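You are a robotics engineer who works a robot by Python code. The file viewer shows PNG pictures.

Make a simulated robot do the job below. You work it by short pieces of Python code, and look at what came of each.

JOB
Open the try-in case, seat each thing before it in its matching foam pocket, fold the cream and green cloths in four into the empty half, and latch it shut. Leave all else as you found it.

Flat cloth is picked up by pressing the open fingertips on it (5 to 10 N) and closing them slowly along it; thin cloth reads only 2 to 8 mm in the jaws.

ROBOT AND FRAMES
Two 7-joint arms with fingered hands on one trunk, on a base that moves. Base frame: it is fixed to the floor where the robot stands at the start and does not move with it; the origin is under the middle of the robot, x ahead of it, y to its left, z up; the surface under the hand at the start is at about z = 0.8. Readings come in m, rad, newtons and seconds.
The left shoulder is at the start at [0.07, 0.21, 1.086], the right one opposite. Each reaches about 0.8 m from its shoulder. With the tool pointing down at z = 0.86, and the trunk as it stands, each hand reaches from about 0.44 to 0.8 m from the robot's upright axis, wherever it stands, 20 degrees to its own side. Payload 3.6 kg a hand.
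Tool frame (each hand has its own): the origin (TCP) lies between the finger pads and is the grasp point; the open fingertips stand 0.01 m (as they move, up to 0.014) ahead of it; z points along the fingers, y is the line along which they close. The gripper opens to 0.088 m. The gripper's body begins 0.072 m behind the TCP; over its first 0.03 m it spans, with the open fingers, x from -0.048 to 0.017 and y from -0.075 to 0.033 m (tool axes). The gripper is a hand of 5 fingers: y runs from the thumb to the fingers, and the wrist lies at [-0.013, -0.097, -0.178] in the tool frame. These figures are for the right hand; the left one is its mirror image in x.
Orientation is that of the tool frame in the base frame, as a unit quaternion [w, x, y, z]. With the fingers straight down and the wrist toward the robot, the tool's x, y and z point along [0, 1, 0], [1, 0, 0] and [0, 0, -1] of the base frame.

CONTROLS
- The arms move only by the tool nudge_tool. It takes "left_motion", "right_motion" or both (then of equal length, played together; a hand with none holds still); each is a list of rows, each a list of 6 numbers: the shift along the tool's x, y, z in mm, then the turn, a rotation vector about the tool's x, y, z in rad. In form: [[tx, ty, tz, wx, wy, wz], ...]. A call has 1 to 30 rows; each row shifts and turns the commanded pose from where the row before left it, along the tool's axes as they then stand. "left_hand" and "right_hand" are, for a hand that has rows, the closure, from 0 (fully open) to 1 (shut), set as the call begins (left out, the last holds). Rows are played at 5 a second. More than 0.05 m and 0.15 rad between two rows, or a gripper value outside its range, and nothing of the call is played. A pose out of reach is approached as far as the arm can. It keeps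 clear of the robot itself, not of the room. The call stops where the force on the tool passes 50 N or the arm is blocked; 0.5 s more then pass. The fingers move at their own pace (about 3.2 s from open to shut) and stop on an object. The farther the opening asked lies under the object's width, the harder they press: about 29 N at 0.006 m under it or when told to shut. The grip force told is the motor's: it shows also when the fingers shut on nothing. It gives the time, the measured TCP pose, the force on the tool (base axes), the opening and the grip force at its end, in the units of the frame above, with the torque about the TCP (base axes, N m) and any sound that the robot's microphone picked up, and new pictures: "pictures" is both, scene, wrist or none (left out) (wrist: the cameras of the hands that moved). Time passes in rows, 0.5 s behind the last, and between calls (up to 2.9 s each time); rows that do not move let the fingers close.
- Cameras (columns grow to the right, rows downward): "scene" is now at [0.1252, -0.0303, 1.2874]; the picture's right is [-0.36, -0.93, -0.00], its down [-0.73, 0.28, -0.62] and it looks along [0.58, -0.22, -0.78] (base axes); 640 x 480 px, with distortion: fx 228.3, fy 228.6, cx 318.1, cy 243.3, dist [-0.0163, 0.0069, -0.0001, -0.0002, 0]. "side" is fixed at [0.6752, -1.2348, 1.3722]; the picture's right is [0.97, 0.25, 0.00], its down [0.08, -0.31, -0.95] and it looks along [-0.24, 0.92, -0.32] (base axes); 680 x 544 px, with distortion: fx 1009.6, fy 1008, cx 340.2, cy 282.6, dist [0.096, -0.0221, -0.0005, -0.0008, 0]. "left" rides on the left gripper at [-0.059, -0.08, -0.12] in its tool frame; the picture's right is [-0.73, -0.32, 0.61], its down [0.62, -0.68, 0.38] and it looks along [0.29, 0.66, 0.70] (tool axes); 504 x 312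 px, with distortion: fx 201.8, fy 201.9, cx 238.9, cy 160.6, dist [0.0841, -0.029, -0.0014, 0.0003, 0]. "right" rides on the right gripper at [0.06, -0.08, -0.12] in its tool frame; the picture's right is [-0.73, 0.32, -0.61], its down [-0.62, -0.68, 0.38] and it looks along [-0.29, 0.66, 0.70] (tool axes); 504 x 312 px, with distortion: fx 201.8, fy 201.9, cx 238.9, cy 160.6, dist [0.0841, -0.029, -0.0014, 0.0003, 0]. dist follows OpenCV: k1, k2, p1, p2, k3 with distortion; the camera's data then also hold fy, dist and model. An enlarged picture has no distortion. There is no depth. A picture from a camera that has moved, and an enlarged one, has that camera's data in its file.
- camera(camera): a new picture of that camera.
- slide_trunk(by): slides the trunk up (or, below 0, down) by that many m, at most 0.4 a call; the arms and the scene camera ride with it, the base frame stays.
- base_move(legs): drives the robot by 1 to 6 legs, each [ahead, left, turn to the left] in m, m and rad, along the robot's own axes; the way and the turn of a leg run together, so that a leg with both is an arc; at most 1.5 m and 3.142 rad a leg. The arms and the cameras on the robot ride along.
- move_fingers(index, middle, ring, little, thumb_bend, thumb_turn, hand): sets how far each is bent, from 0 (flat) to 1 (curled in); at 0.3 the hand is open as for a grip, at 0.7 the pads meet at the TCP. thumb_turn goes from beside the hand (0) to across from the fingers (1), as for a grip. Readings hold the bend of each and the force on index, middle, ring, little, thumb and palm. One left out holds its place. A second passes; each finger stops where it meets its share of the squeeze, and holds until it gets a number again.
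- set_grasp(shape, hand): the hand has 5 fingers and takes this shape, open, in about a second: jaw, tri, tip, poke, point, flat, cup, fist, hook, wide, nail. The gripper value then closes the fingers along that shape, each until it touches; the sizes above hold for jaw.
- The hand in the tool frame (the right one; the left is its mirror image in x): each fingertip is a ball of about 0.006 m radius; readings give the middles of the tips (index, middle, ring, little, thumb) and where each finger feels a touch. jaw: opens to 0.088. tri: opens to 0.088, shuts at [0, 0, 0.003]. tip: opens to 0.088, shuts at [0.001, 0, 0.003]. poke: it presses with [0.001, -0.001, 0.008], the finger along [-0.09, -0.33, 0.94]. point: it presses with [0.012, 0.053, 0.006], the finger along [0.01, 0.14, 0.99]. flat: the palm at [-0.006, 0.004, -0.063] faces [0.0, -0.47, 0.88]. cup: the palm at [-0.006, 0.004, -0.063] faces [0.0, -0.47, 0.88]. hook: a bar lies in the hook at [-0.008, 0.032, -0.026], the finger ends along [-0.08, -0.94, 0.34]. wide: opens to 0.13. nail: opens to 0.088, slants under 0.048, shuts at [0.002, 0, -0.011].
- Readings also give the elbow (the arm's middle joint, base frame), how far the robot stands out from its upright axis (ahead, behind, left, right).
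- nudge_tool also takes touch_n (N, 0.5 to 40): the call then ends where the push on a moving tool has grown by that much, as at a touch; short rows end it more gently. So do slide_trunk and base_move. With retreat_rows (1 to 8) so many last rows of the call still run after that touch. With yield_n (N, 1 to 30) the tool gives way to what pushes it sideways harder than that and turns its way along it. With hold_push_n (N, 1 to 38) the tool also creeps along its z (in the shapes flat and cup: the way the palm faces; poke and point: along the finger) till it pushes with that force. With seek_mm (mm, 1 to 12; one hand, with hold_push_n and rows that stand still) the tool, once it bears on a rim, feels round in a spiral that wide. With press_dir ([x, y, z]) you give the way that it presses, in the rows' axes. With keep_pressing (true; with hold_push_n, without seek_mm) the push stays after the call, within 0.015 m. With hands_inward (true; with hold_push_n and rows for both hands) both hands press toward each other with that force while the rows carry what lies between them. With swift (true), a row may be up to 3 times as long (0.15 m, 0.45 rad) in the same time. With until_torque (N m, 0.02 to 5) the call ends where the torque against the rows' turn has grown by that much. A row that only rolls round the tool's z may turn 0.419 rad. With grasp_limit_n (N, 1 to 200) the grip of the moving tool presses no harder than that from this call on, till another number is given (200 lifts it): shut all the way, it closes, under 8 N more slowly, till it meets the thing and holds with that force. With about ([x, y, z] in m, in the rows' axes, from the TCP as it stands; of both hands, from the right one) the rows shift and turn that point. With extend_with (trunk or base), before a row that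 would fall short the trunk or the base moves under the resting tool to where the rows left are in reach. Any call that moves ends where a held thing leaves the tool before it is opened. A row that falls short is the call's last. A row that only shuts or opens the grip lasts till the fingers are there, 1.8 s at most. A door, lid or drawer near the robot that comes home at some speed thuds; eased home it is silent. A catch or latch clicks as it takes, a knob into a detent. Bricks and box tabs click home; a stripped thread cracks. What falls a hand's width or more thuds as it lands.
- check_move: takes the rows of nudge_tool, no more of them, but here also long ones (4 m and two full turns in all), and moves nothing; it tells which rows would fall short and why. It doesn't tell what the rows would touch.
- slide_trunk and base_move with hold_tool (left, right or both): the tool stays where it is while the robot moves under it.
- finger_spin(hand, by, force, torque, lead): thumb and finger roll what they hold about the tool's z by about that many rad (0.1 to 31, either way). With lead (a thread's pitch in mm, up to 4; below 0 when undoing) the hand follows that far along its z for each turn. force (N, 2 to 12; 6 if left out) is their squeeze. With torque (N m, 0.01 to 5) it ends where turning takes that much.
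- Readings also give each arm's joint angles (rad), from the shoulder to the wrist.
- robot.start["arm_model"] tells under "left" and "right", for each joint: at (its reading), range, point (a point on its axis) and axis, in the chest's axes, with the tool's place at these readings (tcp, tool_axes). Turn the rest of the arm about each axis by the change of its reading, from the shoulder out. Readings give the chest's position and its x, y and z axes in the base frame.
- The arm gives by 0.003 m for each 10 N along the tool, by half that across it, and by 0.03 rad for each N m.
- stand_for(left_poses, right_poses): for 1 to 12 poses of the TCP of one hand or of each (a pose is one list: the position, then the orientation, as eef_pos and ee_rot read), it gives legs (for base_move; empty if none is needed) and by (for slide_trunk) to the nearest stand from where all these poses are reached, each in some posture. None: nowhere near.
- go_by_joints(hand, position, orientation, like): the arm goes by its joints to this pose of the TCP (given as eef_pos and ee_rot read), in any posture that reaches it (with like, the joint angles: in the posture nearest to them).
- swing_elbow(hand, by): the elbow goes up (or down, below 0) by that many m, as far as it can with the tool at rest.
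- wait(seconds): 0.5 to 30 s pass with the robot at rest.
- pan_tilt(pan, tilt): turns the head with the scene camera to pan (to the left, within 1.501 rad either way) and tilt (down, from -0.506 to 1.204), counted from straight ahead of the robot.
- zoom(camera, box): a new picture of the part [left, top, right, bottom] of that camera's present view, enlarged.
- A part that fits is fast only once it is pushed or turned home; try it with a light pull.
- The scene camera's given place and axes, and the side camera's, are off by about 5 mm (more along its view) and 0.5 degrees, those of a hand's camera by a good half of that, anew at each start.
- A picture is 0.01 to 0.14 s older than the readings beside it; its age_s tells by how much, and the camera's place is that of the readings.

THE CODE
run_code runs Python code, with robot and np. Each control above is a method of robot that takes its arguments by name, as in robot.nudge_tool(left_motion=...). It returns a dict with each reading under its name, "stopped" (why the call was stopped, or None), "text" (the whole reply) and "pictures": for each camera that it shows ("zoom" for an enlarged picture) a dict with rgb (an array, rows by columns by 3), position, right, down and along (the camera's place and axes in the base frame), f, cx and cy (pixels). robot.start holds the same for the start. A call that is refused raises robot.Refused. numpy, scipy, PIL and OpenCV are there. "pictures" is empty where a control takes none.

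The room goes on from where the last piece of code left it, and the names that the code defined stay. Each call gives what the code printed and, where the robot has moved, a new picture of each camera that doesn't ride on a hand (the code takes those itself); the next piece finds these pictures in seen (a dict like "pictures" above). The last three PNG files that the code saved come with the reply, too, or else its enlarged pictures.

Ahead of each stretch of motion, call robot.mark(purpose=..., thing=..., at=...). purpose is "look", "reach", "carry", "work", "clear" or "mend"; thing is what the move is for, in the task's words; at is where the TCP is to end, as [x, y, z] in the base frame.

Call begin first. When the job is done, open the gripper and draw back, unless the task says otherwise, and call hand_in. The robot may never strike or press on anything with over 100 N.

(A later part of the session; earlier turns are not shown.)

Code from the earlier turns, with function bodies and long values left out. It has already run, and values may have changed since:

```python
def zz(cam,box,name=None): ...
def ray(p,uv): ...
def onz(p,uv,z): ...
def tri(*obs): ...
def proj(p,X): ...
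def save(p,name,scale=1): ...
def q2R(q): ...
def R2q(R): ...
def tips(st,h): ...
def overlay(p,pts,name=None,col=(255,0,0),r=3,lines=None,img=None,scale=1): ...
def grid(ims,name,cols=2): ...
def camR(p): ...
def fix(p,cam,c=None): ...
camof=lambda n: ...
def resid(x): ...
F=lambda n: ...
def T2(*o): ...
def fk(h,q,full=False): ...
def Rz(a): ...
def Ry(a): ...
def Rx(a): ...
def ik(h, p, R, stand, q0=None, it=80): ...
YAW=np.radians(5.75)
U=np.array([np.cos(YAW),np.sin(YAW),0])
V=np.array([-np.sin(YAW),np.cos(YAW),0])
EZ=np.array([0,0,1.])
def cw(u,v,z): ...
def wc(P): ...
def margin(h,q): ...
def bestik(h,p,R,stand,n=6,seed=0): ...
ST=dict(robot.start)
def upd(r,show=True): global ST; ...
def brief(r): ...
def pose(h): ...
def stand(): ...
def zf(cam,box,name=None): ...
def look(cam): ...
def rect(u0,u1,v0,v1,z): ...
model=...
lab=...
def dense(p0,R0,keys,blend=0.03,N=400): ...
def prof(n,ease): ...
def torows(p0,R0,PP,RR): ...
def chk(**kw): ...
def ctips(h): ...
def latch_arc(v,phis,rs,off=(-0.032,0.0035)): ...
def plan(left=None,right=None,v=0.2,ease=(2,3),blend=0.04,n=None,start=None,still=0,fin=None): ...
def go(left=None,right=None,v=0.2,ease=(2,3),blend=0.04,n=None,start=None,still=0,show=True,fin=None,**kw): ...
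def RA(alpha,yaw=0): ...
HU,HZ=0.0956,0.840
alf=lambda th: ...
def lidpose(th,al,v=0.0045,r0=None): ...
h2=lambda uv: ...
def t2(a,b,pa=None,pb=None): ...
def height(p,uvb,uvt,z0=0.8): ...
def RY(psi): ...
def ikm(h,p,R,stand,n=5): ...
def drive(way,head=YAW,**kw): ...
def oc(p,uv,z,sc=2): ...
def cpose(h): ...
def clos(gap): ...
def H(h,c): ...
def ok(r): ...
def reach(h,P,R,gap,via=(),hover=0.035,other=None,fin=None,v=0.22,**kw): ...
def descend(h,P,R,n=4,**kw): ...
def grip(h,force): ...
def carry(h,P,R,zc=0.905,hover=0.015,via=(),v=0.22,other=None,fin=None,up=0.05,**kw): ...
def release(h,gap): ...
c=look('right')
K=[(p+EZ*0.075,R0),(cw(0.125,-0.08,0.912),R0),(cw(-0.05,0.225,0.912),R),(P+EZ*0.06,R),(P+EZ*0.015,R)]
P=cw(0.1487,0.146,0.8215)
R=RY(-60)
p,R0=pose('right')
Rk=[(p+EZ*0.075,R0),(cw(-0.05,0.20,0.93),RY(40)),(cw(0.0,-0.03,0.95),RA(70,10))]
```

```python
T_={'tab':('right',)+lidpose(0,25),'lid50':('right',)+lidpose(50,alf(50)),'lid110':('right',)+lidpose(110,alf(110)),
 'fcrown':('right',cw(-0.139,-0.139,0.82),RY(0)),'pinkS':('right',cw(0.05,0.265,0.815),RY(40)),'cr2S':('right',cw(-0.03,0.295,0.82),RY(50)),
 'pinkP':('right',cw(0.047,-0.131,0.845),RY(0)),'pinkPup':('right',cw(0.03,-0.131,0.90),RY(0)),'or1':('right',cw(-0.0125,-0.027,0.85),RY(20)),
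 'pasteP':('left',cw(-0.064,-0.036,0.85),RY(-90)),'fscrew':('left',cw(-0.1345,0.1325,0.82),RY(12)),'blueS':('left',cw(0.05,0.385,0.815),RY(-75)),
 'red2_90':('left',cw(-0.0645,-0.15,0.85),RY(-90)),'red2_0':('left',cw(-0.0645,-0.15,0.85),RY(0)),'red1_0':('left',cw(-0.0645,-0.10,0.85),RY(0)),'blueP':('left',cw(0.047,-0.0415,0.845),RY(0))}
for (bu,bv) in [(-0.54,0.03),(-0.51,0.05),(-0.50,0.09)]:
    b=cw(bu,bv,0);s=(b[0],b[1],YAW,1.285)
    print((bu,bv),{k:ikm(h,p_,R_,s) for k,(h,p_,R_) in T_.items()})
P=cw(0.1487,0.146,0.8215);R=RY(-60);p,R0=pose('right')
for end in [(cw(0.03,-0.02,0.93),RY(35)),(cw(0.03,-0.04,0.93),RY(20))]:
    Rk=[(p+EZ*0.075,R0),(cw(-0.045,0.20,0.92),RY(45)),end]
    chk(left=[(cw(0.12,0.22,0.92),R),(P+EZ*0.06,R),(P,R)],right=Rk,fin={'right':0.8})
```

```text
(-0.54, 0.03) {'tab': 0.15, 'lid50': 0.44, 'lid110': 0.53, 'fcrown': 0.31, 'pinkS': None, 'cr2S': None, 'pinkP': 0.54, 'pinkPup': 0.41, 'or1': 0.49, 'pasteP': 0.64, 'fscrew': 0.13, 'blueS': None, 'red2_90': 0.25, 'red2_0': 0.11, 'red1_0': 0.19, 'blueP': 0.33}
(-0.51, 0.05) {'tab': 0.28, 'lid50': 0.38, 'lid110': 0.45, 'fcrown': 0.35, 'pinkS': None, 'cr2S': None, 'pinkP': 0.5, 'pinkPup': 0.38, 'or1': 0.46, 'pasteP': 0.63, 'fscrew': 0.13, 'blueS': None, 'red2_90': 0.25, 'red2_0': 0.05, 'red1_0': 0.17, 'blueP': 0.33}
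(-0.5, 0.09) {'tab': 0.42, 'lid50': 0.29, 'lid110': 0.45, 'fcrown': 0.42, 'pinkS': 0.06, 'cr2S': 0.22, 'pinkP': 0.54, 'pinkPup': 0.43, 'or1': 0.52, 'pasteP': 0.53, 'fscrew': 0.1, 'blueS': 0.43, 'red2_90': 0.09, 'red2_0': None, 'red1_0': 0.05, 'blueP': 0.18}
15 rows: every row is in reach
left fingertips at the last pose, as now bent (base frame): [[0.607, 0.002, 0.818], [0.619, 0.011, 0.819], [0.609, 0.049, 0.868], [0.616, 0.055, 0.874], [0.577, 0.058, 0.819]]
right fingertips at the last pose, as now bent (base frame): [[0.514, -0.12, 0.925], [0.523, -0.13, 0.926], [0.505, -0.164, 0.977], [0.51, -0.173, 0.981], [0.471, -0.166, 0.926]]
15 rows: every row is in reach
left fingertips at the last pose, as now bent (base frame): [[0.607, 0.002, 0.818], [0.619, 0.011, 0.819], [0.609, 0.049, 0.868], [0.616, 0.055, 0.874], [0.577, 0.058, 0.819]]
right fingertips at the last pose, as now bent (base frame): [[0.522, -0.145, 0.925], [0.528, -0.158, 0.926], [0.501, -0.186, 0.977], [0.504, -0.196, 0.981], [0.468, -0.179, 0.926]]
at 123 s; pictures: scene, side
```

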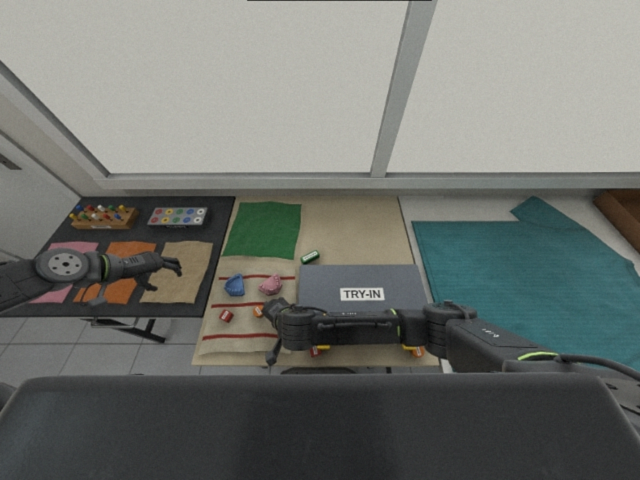

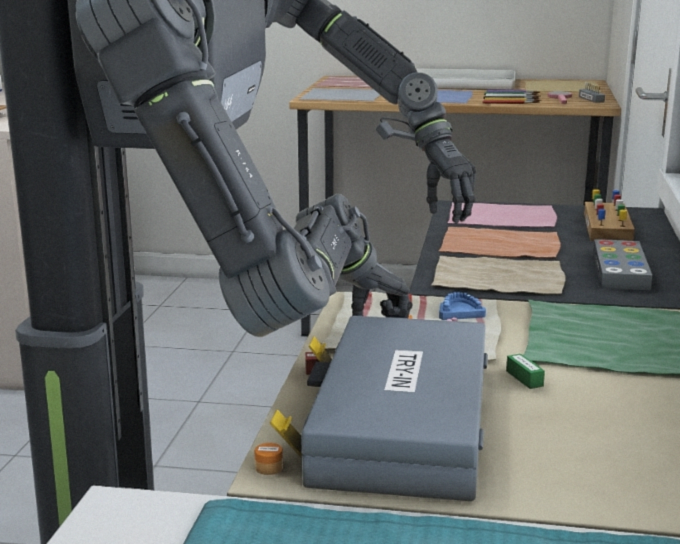

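```python
robot.mark(purpose='reach',thing='try-in paste box',at=list(P))
Rk=[(p+EZ*0.075,R0),(cw(-0.045,0.20,0.92),RY(45)),(cw(0.02,-0.04,0.93),RY(20))]
reach('left',P,R,0.08,via=[(cw(0.12,0.22,0.92),R)],other={'right':Rk},fin={'right':0.85})
ok(descend('left',P,R))
print(ctips('left'))
grip('left',4.5)
c=look('left');save(c,'o2.png',2)
for (bu,bv) in [(-0.46,0.08),(-0.47,0.06),(-0.43,0.07)]:
    b=cw(bu,bv,0);s=(b[0],b[1],YAW,1.285)
    print((bu,bv),{k:ikm(h,p_,R_,s) for k,(h,p_,R_) in T_.items()})
```

```text
L [0.5956 0.0319 0.8565] case [0.1486 0.1457 0.8565] F [0.5, 0.0, 0.3] gap 0.0781 grip 0.1 ff [0.0, 0.0, 0.1, 0.0, 0.1, 0.1]
R [ 0.4873 -0.1662  0.9291] case [ 0.021  -0.0405  0.9291] F [-0.3, -0.2, -0.4] gap 0.0509 grip 0.0 ff [0.1, 0.0, 0.0, 0.1, 0.0, 0.1]
  > left joints allow a turn about the tool's z of: [0.0, -1.222]
  > right joints allow a turn about the tool's z of: [0.349, -4.363]
  err left [-0.0244 -0.2634  0.    ] mm  q [1.164, 0.524, -1.812, 1.538, 1.072, -0.487, 0.183]
  err right [ 1.0931 -0.405  -0.9   ] mm  q [0.555, 1.108, -1.223, 2.384, 0.307, -1.094, 1.042]
L [0.5951 0.0329 0.822 ] case [0.1483 0.1468 0.822 ] F [-0.2, -0.1, 0.0] gap 0.0781 grip 0.0 ff [0.0, 0.0, 0.0, 0.1, 0.0, 0.1]
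R [ 0.4873 -0.1661  0.929 ] case [ 0.0211 -0.0404  0.929 ] F [0.2, 0.0, -0.5] gap 0.0509 grip 0.1 ff [0.0, 0.0, 0.1, 0.0, 0.0, 0.1]
  > left joints allow a turn about the tool's z of: [0.0, -2.618]
  err left [-0.5244  0.7366  0.5   ] mm  q [1.124, 0.476, -1.855, 1.436, 1.075, -0.419, 0.159]
[[0.1641 0.1026 0.8189]
 [0.1773 0.11   0.8196]
 [0.1642 0.1621 0.8676]
 [0.1709 0.1675 0.8736]
 [0.1254 0.1868 0.8201]]
L [0.5953 0.0328 0.8222] case [0.1484 0.1467 0.8222] F [-0.1, 0.2, 0.6] gap 0.059 grip 5.0 ff [2.7, 1.5, 0.0, 0.0, 4.1, 0.1]
R [ 0.4873 -0.1661  0.9289] case [ 0.0211 -0.0404  0.9289] F [0.0, -0.2, -0.5] gap 0.0509 grip 0.1 ff [0.0, 0.0, 0.1, 0.1, 0.0, 0.0]
  > left joints allow a turn about the tool's z of: [0.0, -2.618]
[[-0.0084, 0.0342, 0.0034], [0.0078, 0.0336, 0.0025], [0.0195, -0.0069, -0.0508], [0.0301, -0.0075, -0.0555], [0.0002, -0.0358, 0.0022]]
(-0.46, 0.08) {'tab': 0.46, 'lid50': 0.21, 'lid110': 0.32, 'fcrown': 0.33, 'pinkS': 0.19, 'cr2S': 0.24, 'pinkP': 0.48, 'pinkPup': 0.36, 'or1': 0.44, 'pasteP': 0.61, 'fscrew': 0.1, 'blueS': 0.53, 'red2_90': 0.22, 'red2_0': None, 'red1_0': 0.05, 'blueP': 0.25}
(-0.47, 0.06) {'tab': 0.37, 'lid50': 0.26, 'lid110': 0.33, 'fcrown': 0.35, 'pinkS': None, 'cr2S': 0.15, 'pinkP': 0.45, 'pinkPup': 0.33, 'or1': 0.42, 'pasteP': 0.66, 'fscrew': 0.1, 'blueS': 0.46, 'red2_90': 0.28, 'red2_0': 0.05, 'red1_0': 0.11, 'blueP': 0.32}
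(-0.43, 0.07) {'tab': 0.48, 'lid50': 0.16, 'lid110': 0.3, 'fcrown': 0.28, 'pinkS': 0.21, 'cr2S': 0.24, 'pinkP': 0.42, 'pinkPup': 0.3, 'or1': 0.38, 'pasteP': 0.67, 'fscrew': 0.09, 'blueS': 0.59, 'red2_90': 0.3, 'red2_0': None, 'red1_0': 0.05, 'blueP': 0.26}
at 130 s; pictures: scene, side, o2.png
```

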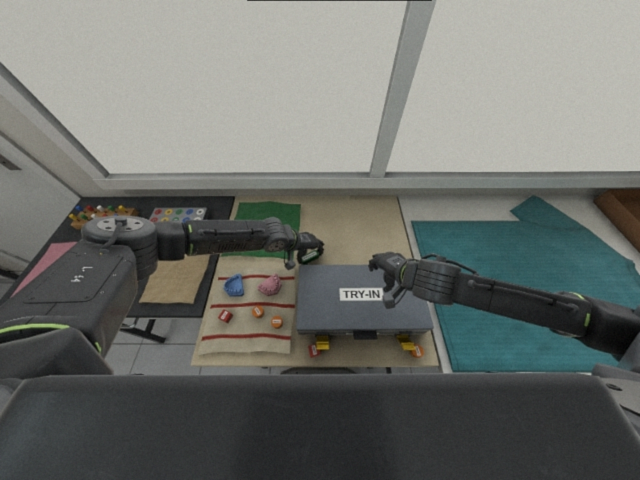

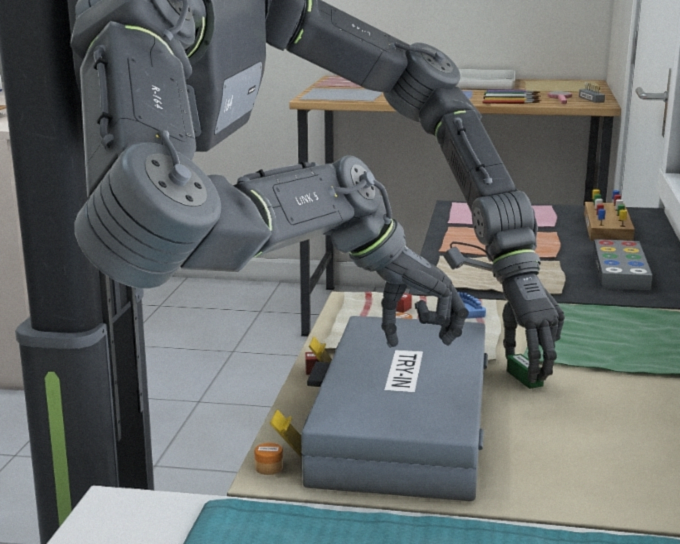

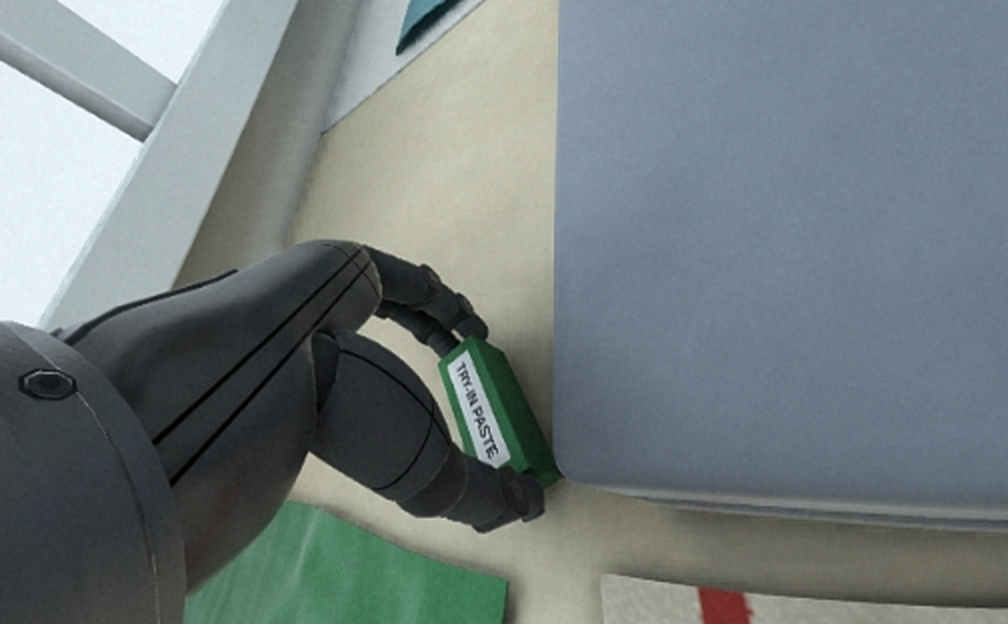

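```python
robot.mark(purpose='carry',thing='try-in paste box',at=list(cw(0.0,0.265,0.925)))
p,R0=pose('left')
ok(go(left=[(p+EZ*0.07,R0),(cw(0.115,0.30,0.925),RY(-75))],v=0.2,blend=0.03))
r=drive([(-0.46,0.09)])
p,R=lidpose(0,25);p=p+np.array([0,0,0.0003])+0.001*U
Rk=[(cw(-0.14,-0.035,0.925),RA(58,8)),(cw(-0.158,0.003,0.883),RA(25)),(p-0.02*R[:,2],R)]
chk(right=Rk,blend=0.025)
chk(right=Rk+[lidpose(t,alf(t)) for t in range(0,121,5)],n=30,blend=0.01)
a=zf('scene',[210,215,420,335],'s3');overlay(a,lab,'o1.png',lines=model,scale=2)
```

```text
L [0.5467 0.1823 0.9242] case [0.1151 0.3003 0.9242] F [0.3, -0.5, -0.3] gap 0.0584 grip 4.6 ff [2.6, 1.5, 0.0, 0.1, 4.1, 0.0]
R [ 0.4874 -0.1655  0.9291] case [ 0.0212 -0.0398  0.9291] F [-0.2, 0.0, -0.2] gap 0.0509 grip 0.0 ff [0.1, 0.0, 0.0, 0.0, 0.0, 0.1]
  > left joints allow a turn about the tool's z of: [2.443, -0.175]
  err left [ 0.035   0.2878 -0.8   ] mm  q [1.288, 0.997, -1.784, 1.761, 1.81, -0.634, -0.792]
L [0.4388 0.1418 0.924 ] case [0.0036 0.2708 0.924 ] F [0.0, 0.2, 0.1] gap 0.0584 grip 4.1 ff [2.6, 1.5, 0.0, 0.1, 4.1, 0.1]
R [ 0.3789 -0.2059  0.9288] case [-0.0908 -0.0692  0.9288] F [0.0, -0.5, -0.2] gap 0.0509 grip 0.1 ff [0.0, 0.0, 0.0, 0.1, 0.0, 0.0]
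base [-0.4606  0.0916  0.    ] 0.104 [-0.0022, -0.081, 1.2841]
13 rows: every row is in reach
right fingertips at the last pose, as now bent (base frame): [[0.351, -0.128, 0.894], [0.352, -0.142, 0.895], [0.293, -0.162, 0.882], [0.288, -0.173, 0.883], [0.325, -0.138, 0.838]]
30 rows: every row is in reach
right fingertips at the last pose, as now bent (base frame): [[0.703, -0.093, 1.014], [0.705, -0.107, 1.015], [0.665, -0.126, 1.06], [0.664, -0.136, 1.066], [0.641, -0.107, 1.009]]
at 134 s; pictures: scene, side, o1.png
```

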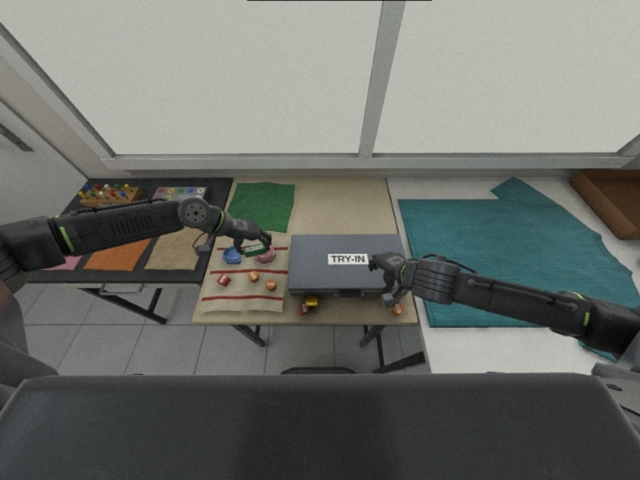

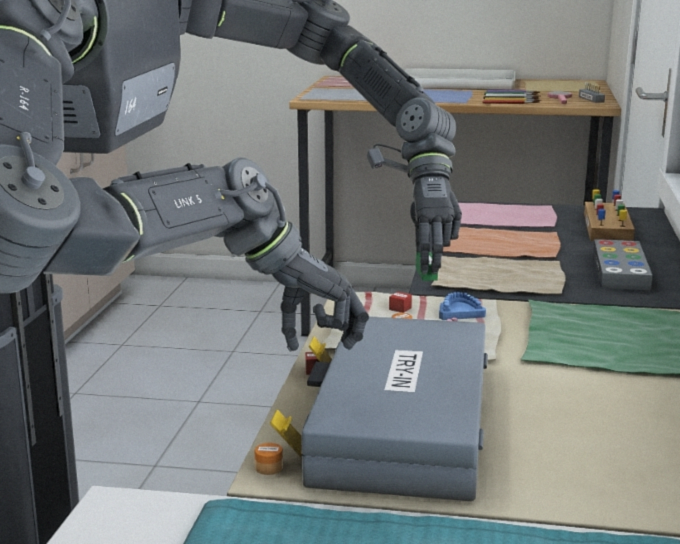

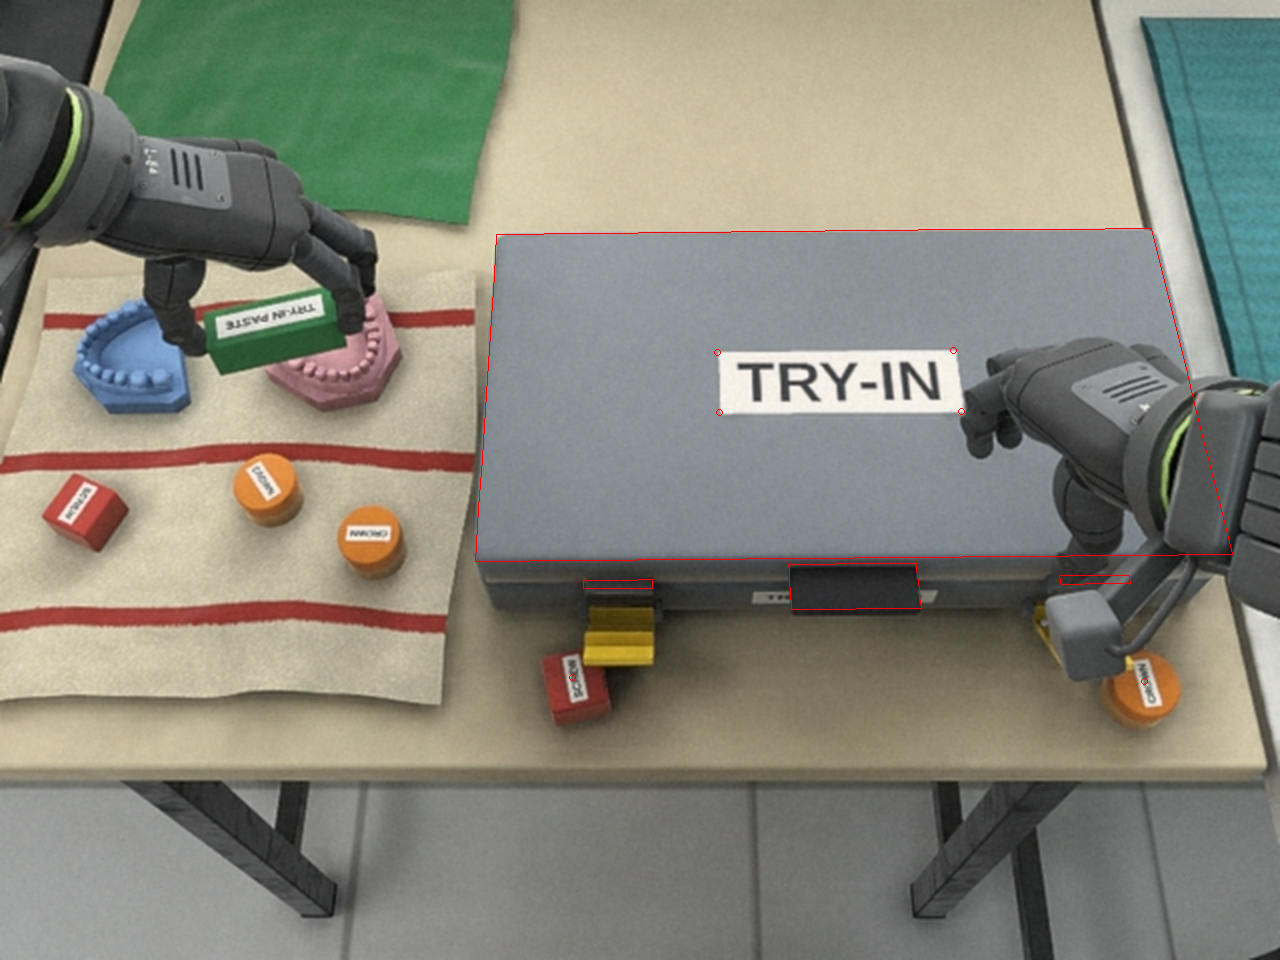

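```python
R=RA(25);P=cw(-0.109,0.002,0.8565)
robot.mark(purpose='reach',thing='lid tab of the try-in case',at=list(P))
Rk=[(cw(-0.14,-0.035,0.925),RA(58,8)),(cw(-0.158,0.001,0.882),R),(P-0.022*R[:,2],R)]
ok(go(right=Rk,blend=0.025,v=0.18,right_hand=clos(0.026)))
print(ctips('right'),ST['right_elbow'])
ok(go(right=[(P,R)],n=4,ease=(1,2),start={'right':pose('right')}))
print(ctips('right'))
grip('right',14);print(ctips('right'))
b=zf('side',[250,330,350,410],'d2');save(b,'o2.png')
```

```text
L [0.438  0.1422 0.9244] case [0.0029 0.2713 0.9244] F [0.4, 0.0, -0.4] gap 0.0584 grip 5.0 ff [2.7, 1.5, 0.0, 0.0, 4.1, 0.1]
R [ 0.3336 -0.1379  0.866 ] case [-0.129  0.003  0.866] F [1.6, -3.3, 0.3] gap 0.0256 grip 0.2 ff [0.1, 0.1, 0.0, 0.0, 0.0, 0.0]
  > right joints allow a turn about the tool's z of: [1.745, -1.222]
  err right [-0.2096  1.0282  0.2024] mm  q [-0.265, 0.457, -1.014, 1.655, -1.993, -1.232, 2.142]
[[-0.1183  0.0109  0.8829]
 [-0.1177 -0.0041  0.8818]
 [-0.1734 -0.018   0.881 ]
 [-0.179  -0.0276  0.8811]
 [-0.1347  0.0029  0.8471]] [0.0349, -0.403, 1.004]
L [0.438  0.1422 0.9244] case [0.0029 0.2713 0.9244] F [-0.1, 0.0, -0.3] gap 0.0584 grip 4.3 ff [2.7, 1.4, 0.0, 0.0, 4.1, 0.0]
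R [ 0.3531 -0.1377  0.8568] case [-0.1096  0.0013  0.8568] F [1.7, -3.4, 0.2] gap 0.0256 grip 0.0 ff [0.0, 0.0, 0.0, 0.0, 0.0, 0.0]
  > right joints allow a turn about the tool's z of: [1.745, -1.396]
  err right [-0.5481 -0.7694  0.3   ] mm  q [-0.26, 0.415, -0.944, 1.6, -2.023, -1.173, 2.19]
[[-0.0989  0.0092  0.8737]
 [-0.0983 -0.0058  0.8726]
 [-0.1539 -0.0197  0.8718]
 [-0.1596 -0.0293  0.8719]
 [-0.1153  0.0011  0.8379]]
L [0.438  0.1424 0.9244] case [0.0029 0.2715 0.9244] F [0.7, 0.2, -0.2] gap 0.0584 grip 4.9 ff [2.7, 1.4, 0.1, 0.0, 4.1, 0.0]
R [ 0.3534 -0.1379  0.8573] case [-0.1093  0.0011  0.8573] F [1.8, -1.6, 0.8] gap 0.0052 grip 14.0 ff [7.4, 7.6, 0.0, 0.1, 14.0, 0.0]
  > right joints allow a turn about the tool's z of: [1.745, -1.396]
[[0.006, 0.0072, 0.003], [-0.0082, 0.0087, 0.0034], [-0.0199, -0.006, -0.0505], [-0.0298, -0.0072, -0.056], [-0.0007, -0.0094, 0.0016]]
[[-0.1036  0.007   0.8626]
 [-0.1026 -0.0072  0.8638]
 [-0.1577 -0.0188  0.873 ]
 [-0.1632 -0.0287  0.8742]
 [-0.1118  0.0004  0.8481]]
at 141 s; pictures: scene, side, o2.png
```

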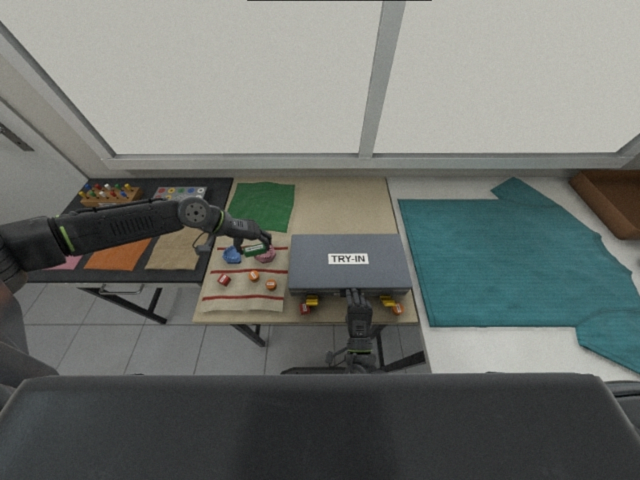

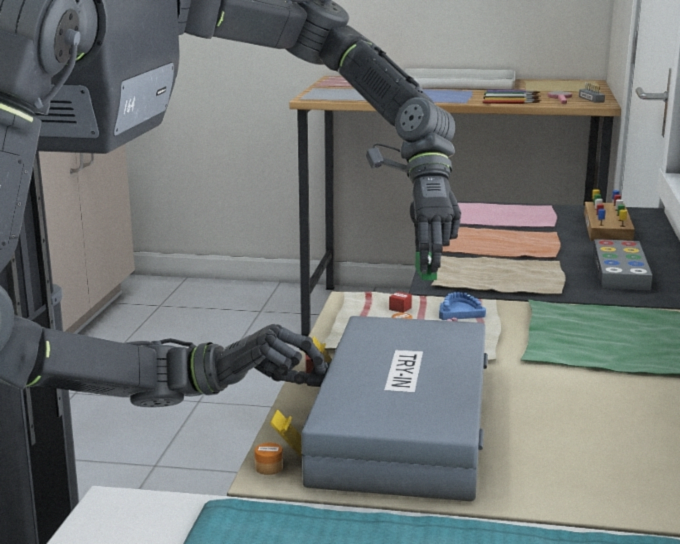

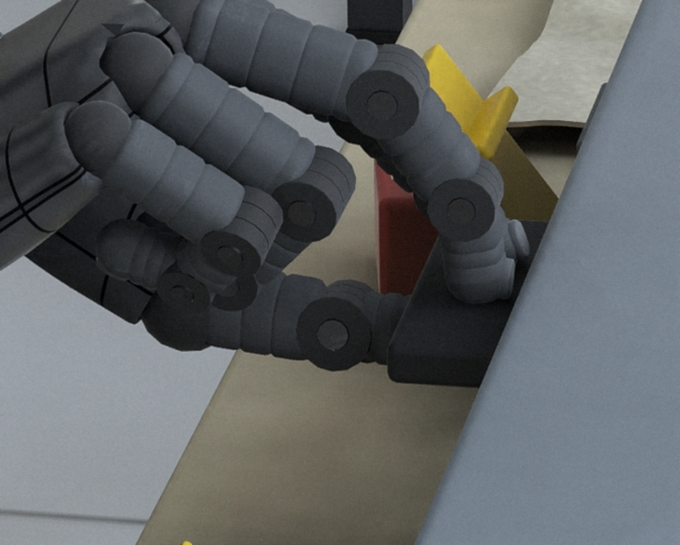

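```python
PIN=np.array([0,-0.0007,0.0024])
p,R=pose('right');c0=wc(p+R@PIN);R0L=(c0[0]-HU,c0[2]-HZ-0.0003);print(R0L)
_lp=lidpose
def lidpose(th,al,v=0.0012,r0=None):
    r0=r0 or R0L;t=np.radians(th);R=RA(al)
    return cw(HU+r0[0]*np.cos(t)+r0[1]*np.sin(t),v,HZ-r0[0]*np.sin(t)+r0[1]*np.cos(t))-R@PIN,R
robot.mark(purpose='work',thing='lid of the try-in case',at=list(lidpose(100,alf(100))[0]))
r=go(right=[lidpose(t,alf(t)) for t in list(range(3,91,3))+[92]],v=0.16,ease=(3,4),blend=0.0,start={'right':pose('right')})
print(ctips('right'))
b=zf('side',[420,180,620,510],'d2');save(b,'o1.png')
if not r['stopped']:
    release('right',0.04);print(ctips('right'))
    b=zf('side',[420,180,620,510],'d2');save(b,'o2.png')
```

```text
(np.float64(-0.20305876791957164), np.float64(0.015358004225776012))
L [0.4383 0.1417 0.9243] case [0.0031 0.2707 0.9243] F [0.1, 0.1, -0.8] gap 0.0584 grip 4.7 ff [2.5, 1.4, 0.0, 0.0, 4.0, 0.1]
R [ 0.5796 -0.116   1.0437] case [0.1179 0.0002 1.0437] F [-0.3, -4.5, -1.3] gap 0.0038 grip 13.9 ff [10.6, 7.2, 0.0, 0.0, 18.6, 0.1]
  > right joints allow a turn about the tool's z of: [0.0, -3.142]
  err right [ 0.0977 -1.0077 -1.1962] mm  q [0.489, 0.209, -0.531, 1.937, -0.077, -1.422, 0.571]
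[[ 0.1261  0.0095  1.0424]
 [ 0.1267 -0.0058  1.0431]
 [ 0.097  -0.0209  1.0948]
 [ 0.0951 -0.0304  1.0984]
 [ 0.1115 -0.      1.0412]]
L [0.4381 0.1424 0.9244] case [0.003  0.2715 0.9244] F [-0.2, -0.2, -0.5] gap 0.0584 grip 4.4 ff [2.5, 1.4, 0.0, 0.1, 4.1, 0.1]
R [ 0.5797 -0.1141  1.0441] case [0.1182 0.0021 1.0441] F [0.0, -2.1, -0.3] gap 0.0398 grip 0.0 ff [0.0, 0.0, 0.0, 0.1, 0.1, 0.0]
  > right joints allow a turn about the tool's z of: [0.0, -3.142]
[[ 0.1441  0.0089  1.0491]
 [ 0.1434 -0.0048  1.0499]
 [ 0.0977 -0.019   1.0868]
 [ 0.0946 -0.0277  1.0909]
 [ 0.0931  0.0016  1.0324]]
at 146 s; pictures: scene, side, o1.png, o2.png
```

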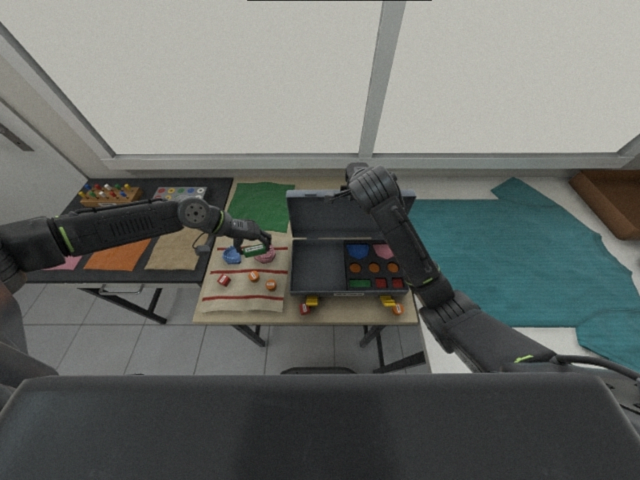

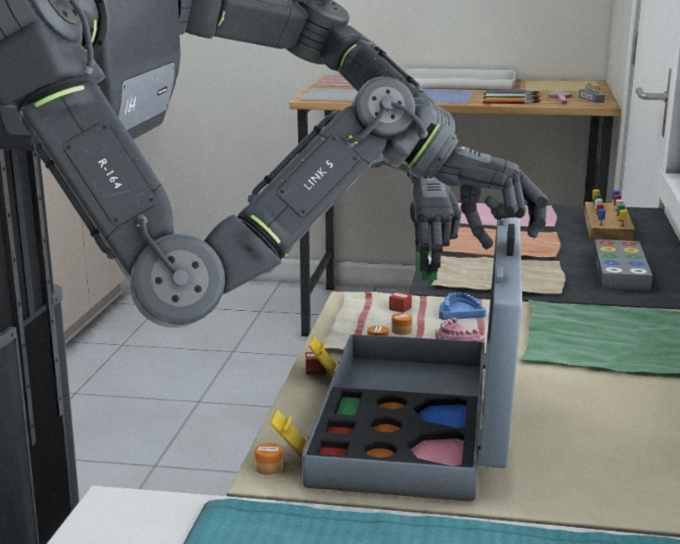

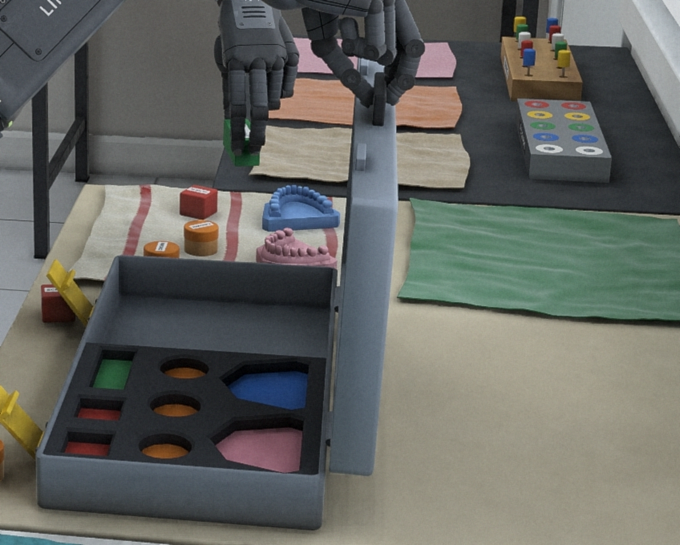

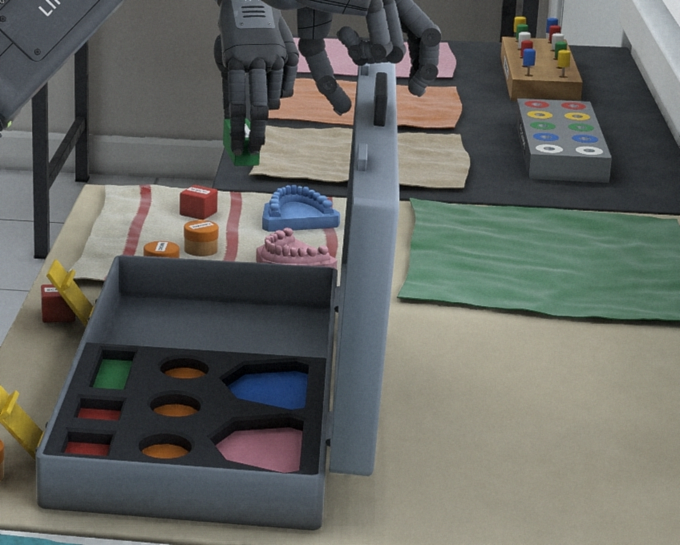

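```python
PK={'green':(-0.0643,-0.0357),'red1':(-0.0645,-0.0997),'red2':(-0.0645,-0.150),'or1':(-0.0125,-0.027),'or2':(-0.0125,-0.086),'or3':(-0.0125,-0.145),'blue':(0.0755,-0.0415),'pink':(0.0755,-0.131)}
CAST=np.array([[0,0.033],[0.007,0.038],[0.042,0.0283],[0.0574,0],[0.042,-0.0283],[0.007,-0.038],[0,-0.033],[0,0.033]])
def castpoly(back,ang,z,grow=0):
    a=np.radians(ang);d=np.array([np.cos(a),np.sin(a)]);n=np.array([-d[1],d[0]]);C_=CAST.copy()
    if grow: C_=(C_-[0.027,0])*[1+grow/0.0287,1+grow/0.038]+[0.027,0]
    return [cw(*(np.array(back)+x*d+y*n),z) for x,y in C_]
def circ(c,r,z): return [cw(c[0]+r*np.cos(t),c[1]+r*np.sin(t),z) for t in np.linspace(0,2*np.pi,25)]
def box(c,du,dv,z,ang=0):
    a=np.radians(ang);d=np.array([np.cos(a),np.sin(a)]);n=np.array([-d[1],d[0]])
    return [cw(*(np.array(c)+d*s*du/2+n*t*dv/2),z) for s,t in[(-1,-1),(1,-1),(1,1),(-1,1),(-1,-1)]]
def pockets(z=0.8372):
    return [box(PK['green'],0.025,0.065,z),box(PK['red1'],0.031,0.031,z),box(PK['red2'],0.031,0.031,z)]+[circ(PK[k],0.0175,z) for k in('or1','or2','or3')]+[castpoly(PK[k],180,z,0.002) for k in('blue','pink')]
a=zf('scene',[340,238,410,296],'s_pock');overlay(a,None,'o1.png',lines=pockets(),scale=2)
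b=zf('side',[300,380,480,480],'d_pock');overlay(b,None,'o2.png',lines=pockets(),scale=2)
def inhand(h,c,dx,dy,zt,ang=0):
    p,R=pose(h);a=np.radians(ang);d=np.array([np.cos(a),np.sin(a),0]);n=np.array([-d[1],d[0],0])
    return [p+R@(np.array([c[0],c[1],zt])+d*s*dx/2+n*t*dy/2) for s,t in[(-1,-1),(1,-1),(1,1),(-1,1),(-1,-1)]]
LN=[inhand('left',(0,-0.001),0.022,0.061,-0.004),inhand('left',(0,-0.001),0.022,0.061,0.022)]
c=zf('left',[200,150,310,270],'l2');a=zf('scene',[228,232,282,268],'s2')
grid([overlay(c,tips(ST,'left'),lines=LN,scale=1.5),overlay(a,tips(ST,'left'),lines=LN)],'o3.png')
```

```text
at 146 s; pictures: o1.png, o2.png, o3.png
```

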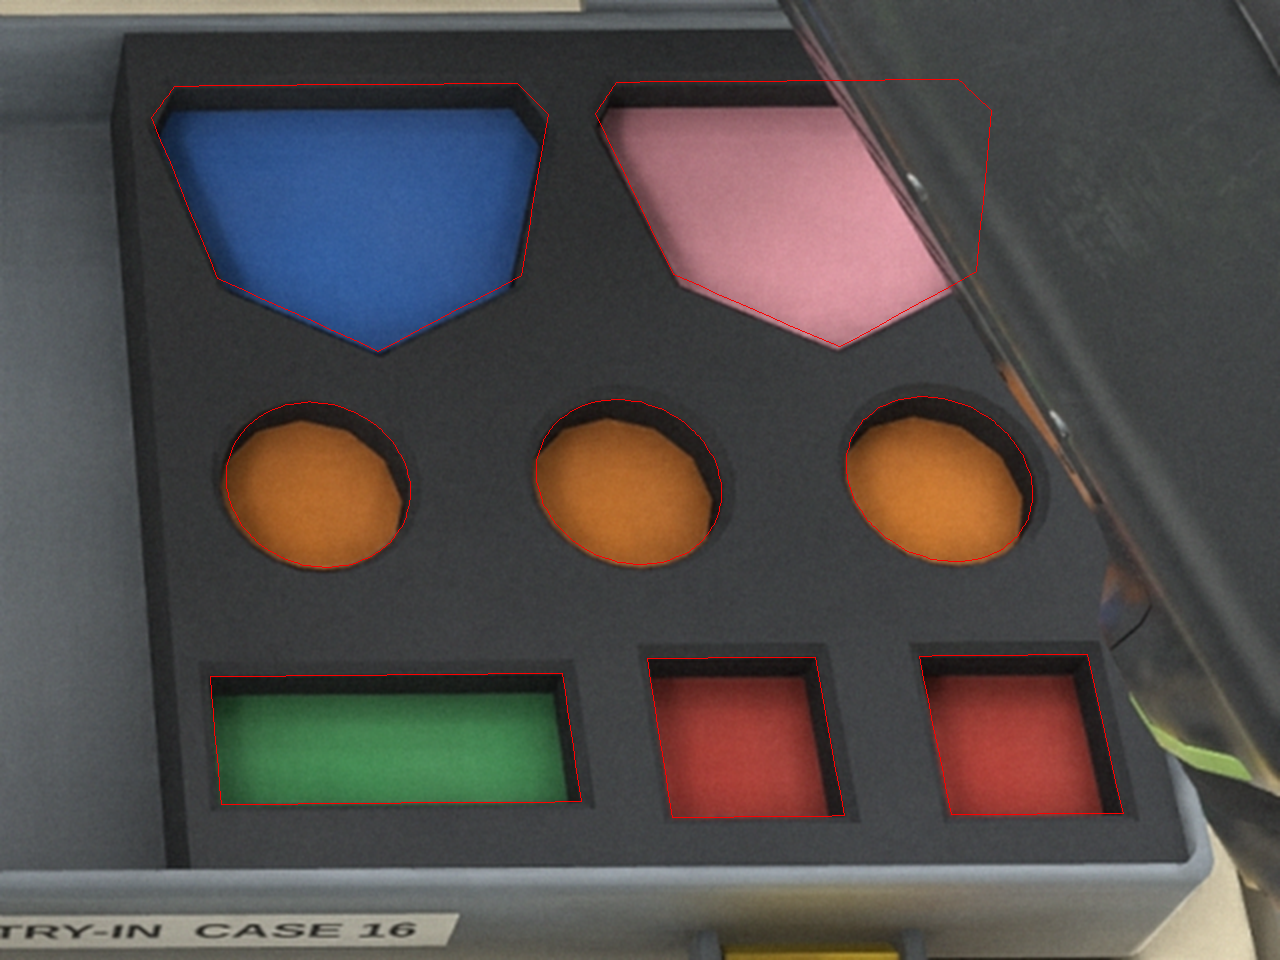

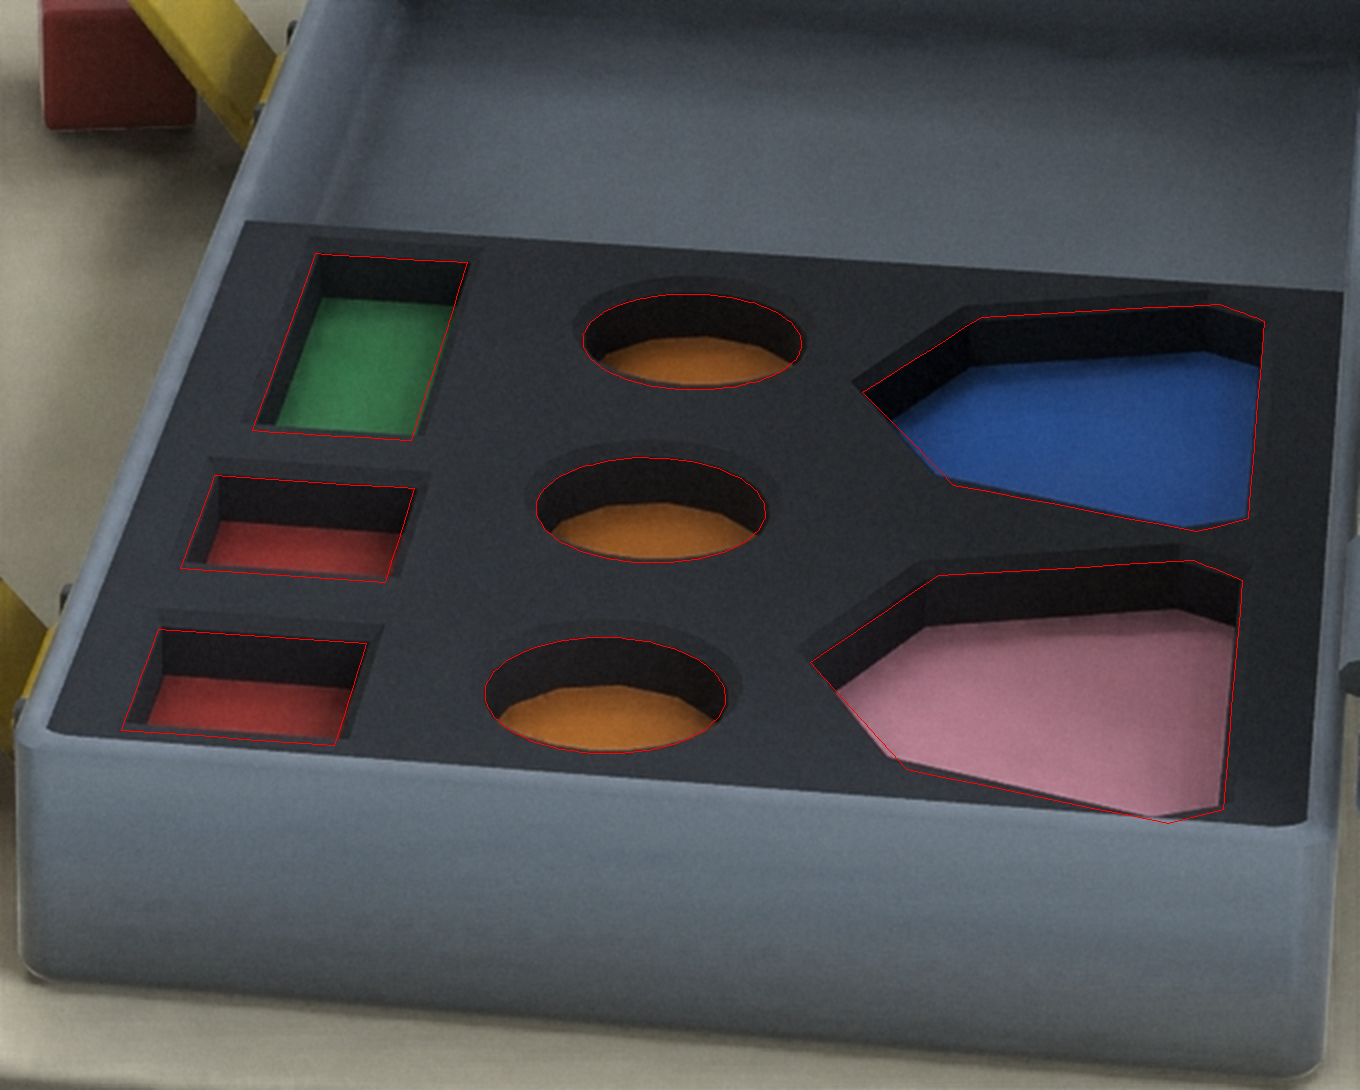

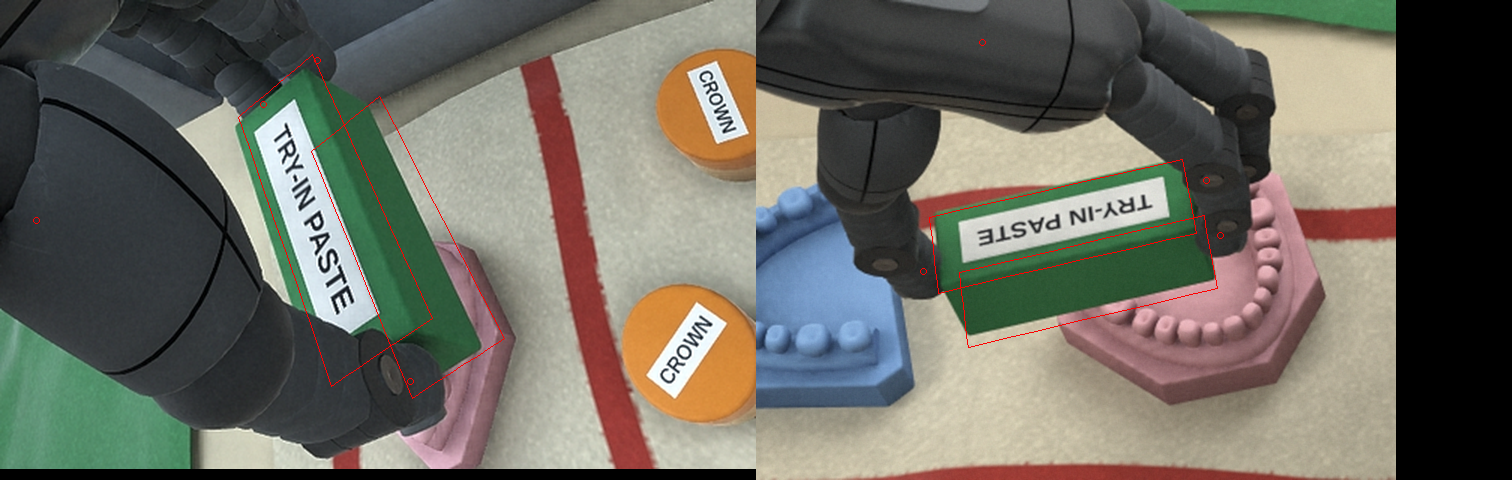

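```python
def seatpose(name,psi,off,z):
    R=RY(psi);c=PK[name];return cw(c[0],c[1],z)-R@np.array([off[0],off[1],0]),R
P,R=seatpose('green',-90,(0.0004,-0.001),0.8522)
p,R0=pose('right')
Rk=[(p+EZ*0.035-0.005*U,R0),(cw(0.06,-0.04,1.085),RA(72,10)),(cw(-0.02,-0.2,1.02),RA(82,15)),(cw(-0.09,-0.31,0.94),RY(5))]
Lk=[(cw(-0.03,0.16,0.925),RY(-82)),(P+EZ*0.06+V*0.02,R),(P+EZ*0.035,R),(P+EZ*0.016,R)]
r=chk(left=Lk,right=Rk,blend=0.025,fin={'right':0.85})
if 'every row is in reach' in r['text']:
    robot.mark(purpose='carry',thing='try-in paste box',at=list(P))
    ok(go(left=Lk,right=Rk,blend=0.025,fin={'right':0.85},v=0.2))
    LN=[inhand('left',(0.0004,-0.001),0.020,0.060,0.022)]
    c=zf('left',[190,130,330,280],'l2');b=zf('side',[300,340,420,440],'d2')
    grid([overlay(c,None,lines=LN+pockets()[:1],scale=1.7),overlay(b,None,lines=LN+pockets()[:1])],'o3.png')
```

```text
14 rows: right hand would fall short: row 2, 3, 4, 5, 6, 7, 8 (row 2: the arm would meet the robot's body; short by 0.019 m and 0.017 rad; another posture of the arm reaches the last pose; with extend_with the robot looks for a place from which the rows are in reach)
left fingertips at the last pose, as now bent (base frame): [[0.397, -0.208, 0.865], [0.412, -0.206, 0.865], [0.422, -0.166, 0.921], [0.432, -0.165, 0.926], [0.398, -0.137, 0.865]]
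right fingertips at the last pose, as now bent (base frame): [[0.429, -0.434, 0.936], [0.431, -0.448, 0.937], [0.402, -0.468, 0.987], [0.403, -0.477, 0.992], [0.378, -0.451, 0.937]]
at 146 s; pictures: scene, side
```

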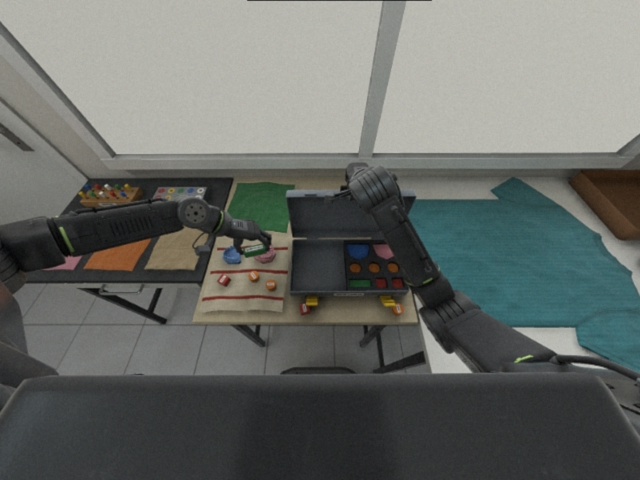

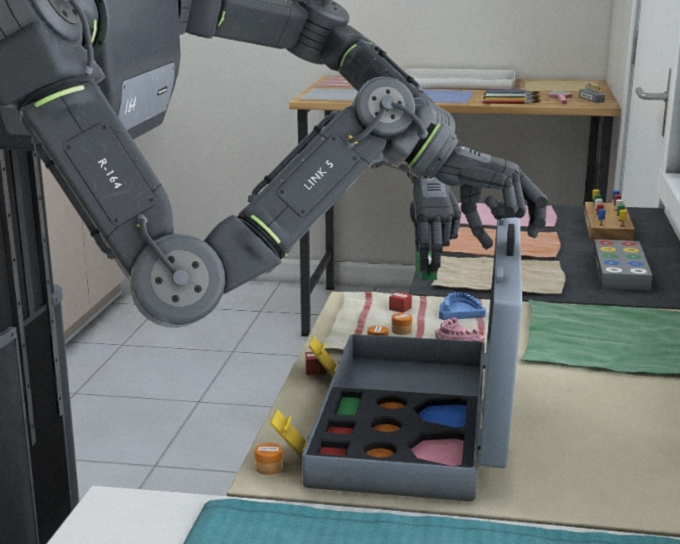

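```python
Rk=[(p+EZ*0.028-0.005*U,RA(58,3)),(cw(0.06,-0.03,1.07),RA(50,12)),(cw(-0.02,-0.18,1.0),RA(62,22)),(cw(-0.08,-0.31,0.94),RY(12))]
r=chk(left=Lk,right=Rk,blend=0.025,fin={'right':0.9})
if 'every row is in reach' in r['text']:
    robot.mark(purpose='carry',thing='try-in paste box',at=list(P))
    ok(go(left=Lk,right=Rk,blend=0.025,fin={'right':0.9},v=0.2))
    LN=[inhand('left',(0.0004,-0.001),0.020,0.060,0.022)]
    c=zf('left',[190,130,330,280],'l2');b=zf('side',[300,340,420,440],'d2')
    grid([overlay(c,None,lines=LN+pockets()[:1],scale=1.7),overlay(b,None,lines=LN+pockets()[:1])],'o3.png')
```

```text
15 rows: every row is in reach
left fingertips at the last pose, as now bent (base frame): [[0.397, -0.208, 0.864], [0.412, -0.206, 0.864], [0.422, -0.166, 0.92], [0.432, -0.165, 0.925], [0.398, -0.137, 0.865]]
right fingertips at the last pose, as now bent (base frame): [[0.437, -0.43, 0.936], [0.441, -0.444, 0.937], [0.415, -0.467, 0.987], [0.417, -0.476, 0.992], [0.388, -0.453, 0.937]]
L [ 0.4018 -0.1731  0.8673] case [-0.0647 -0.0388  0.8673] F [-0.1, 0.1, 0.6] gap 0.0584 grip 4.9 ff [2.6, 1.4, 0.0, 0.1, 4.2, 0.1]
R [ 0.4143 -0.445   0.9401] case [-0.0795 -0.3106  0.9401] F [-0.2, -0.5, -0.3] gap 0.0399 grip 0.1 ff [0.1, 0.0, 0.1, 0.0, 0.0, 0.1]
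  > left joints allow a turn about the tool's z of: [1.396, 0.0]
  > right joints allow a turn about the tool's z of: [1.047, -2.793]
  err left [ 0.1976 -2.1025 -0.9   ] mm  q [1.189, 0.154, -1.876, 1.491, 1.309, -0.564, -0.178]
  err right [ 0.5392 -0.5447  0.1   ] mm  q [-0.923, 1.262, 0.485, 2.079, 1.014, -0.639, 0.246]
at 151 s; pictures: scene, side, o3.png
```

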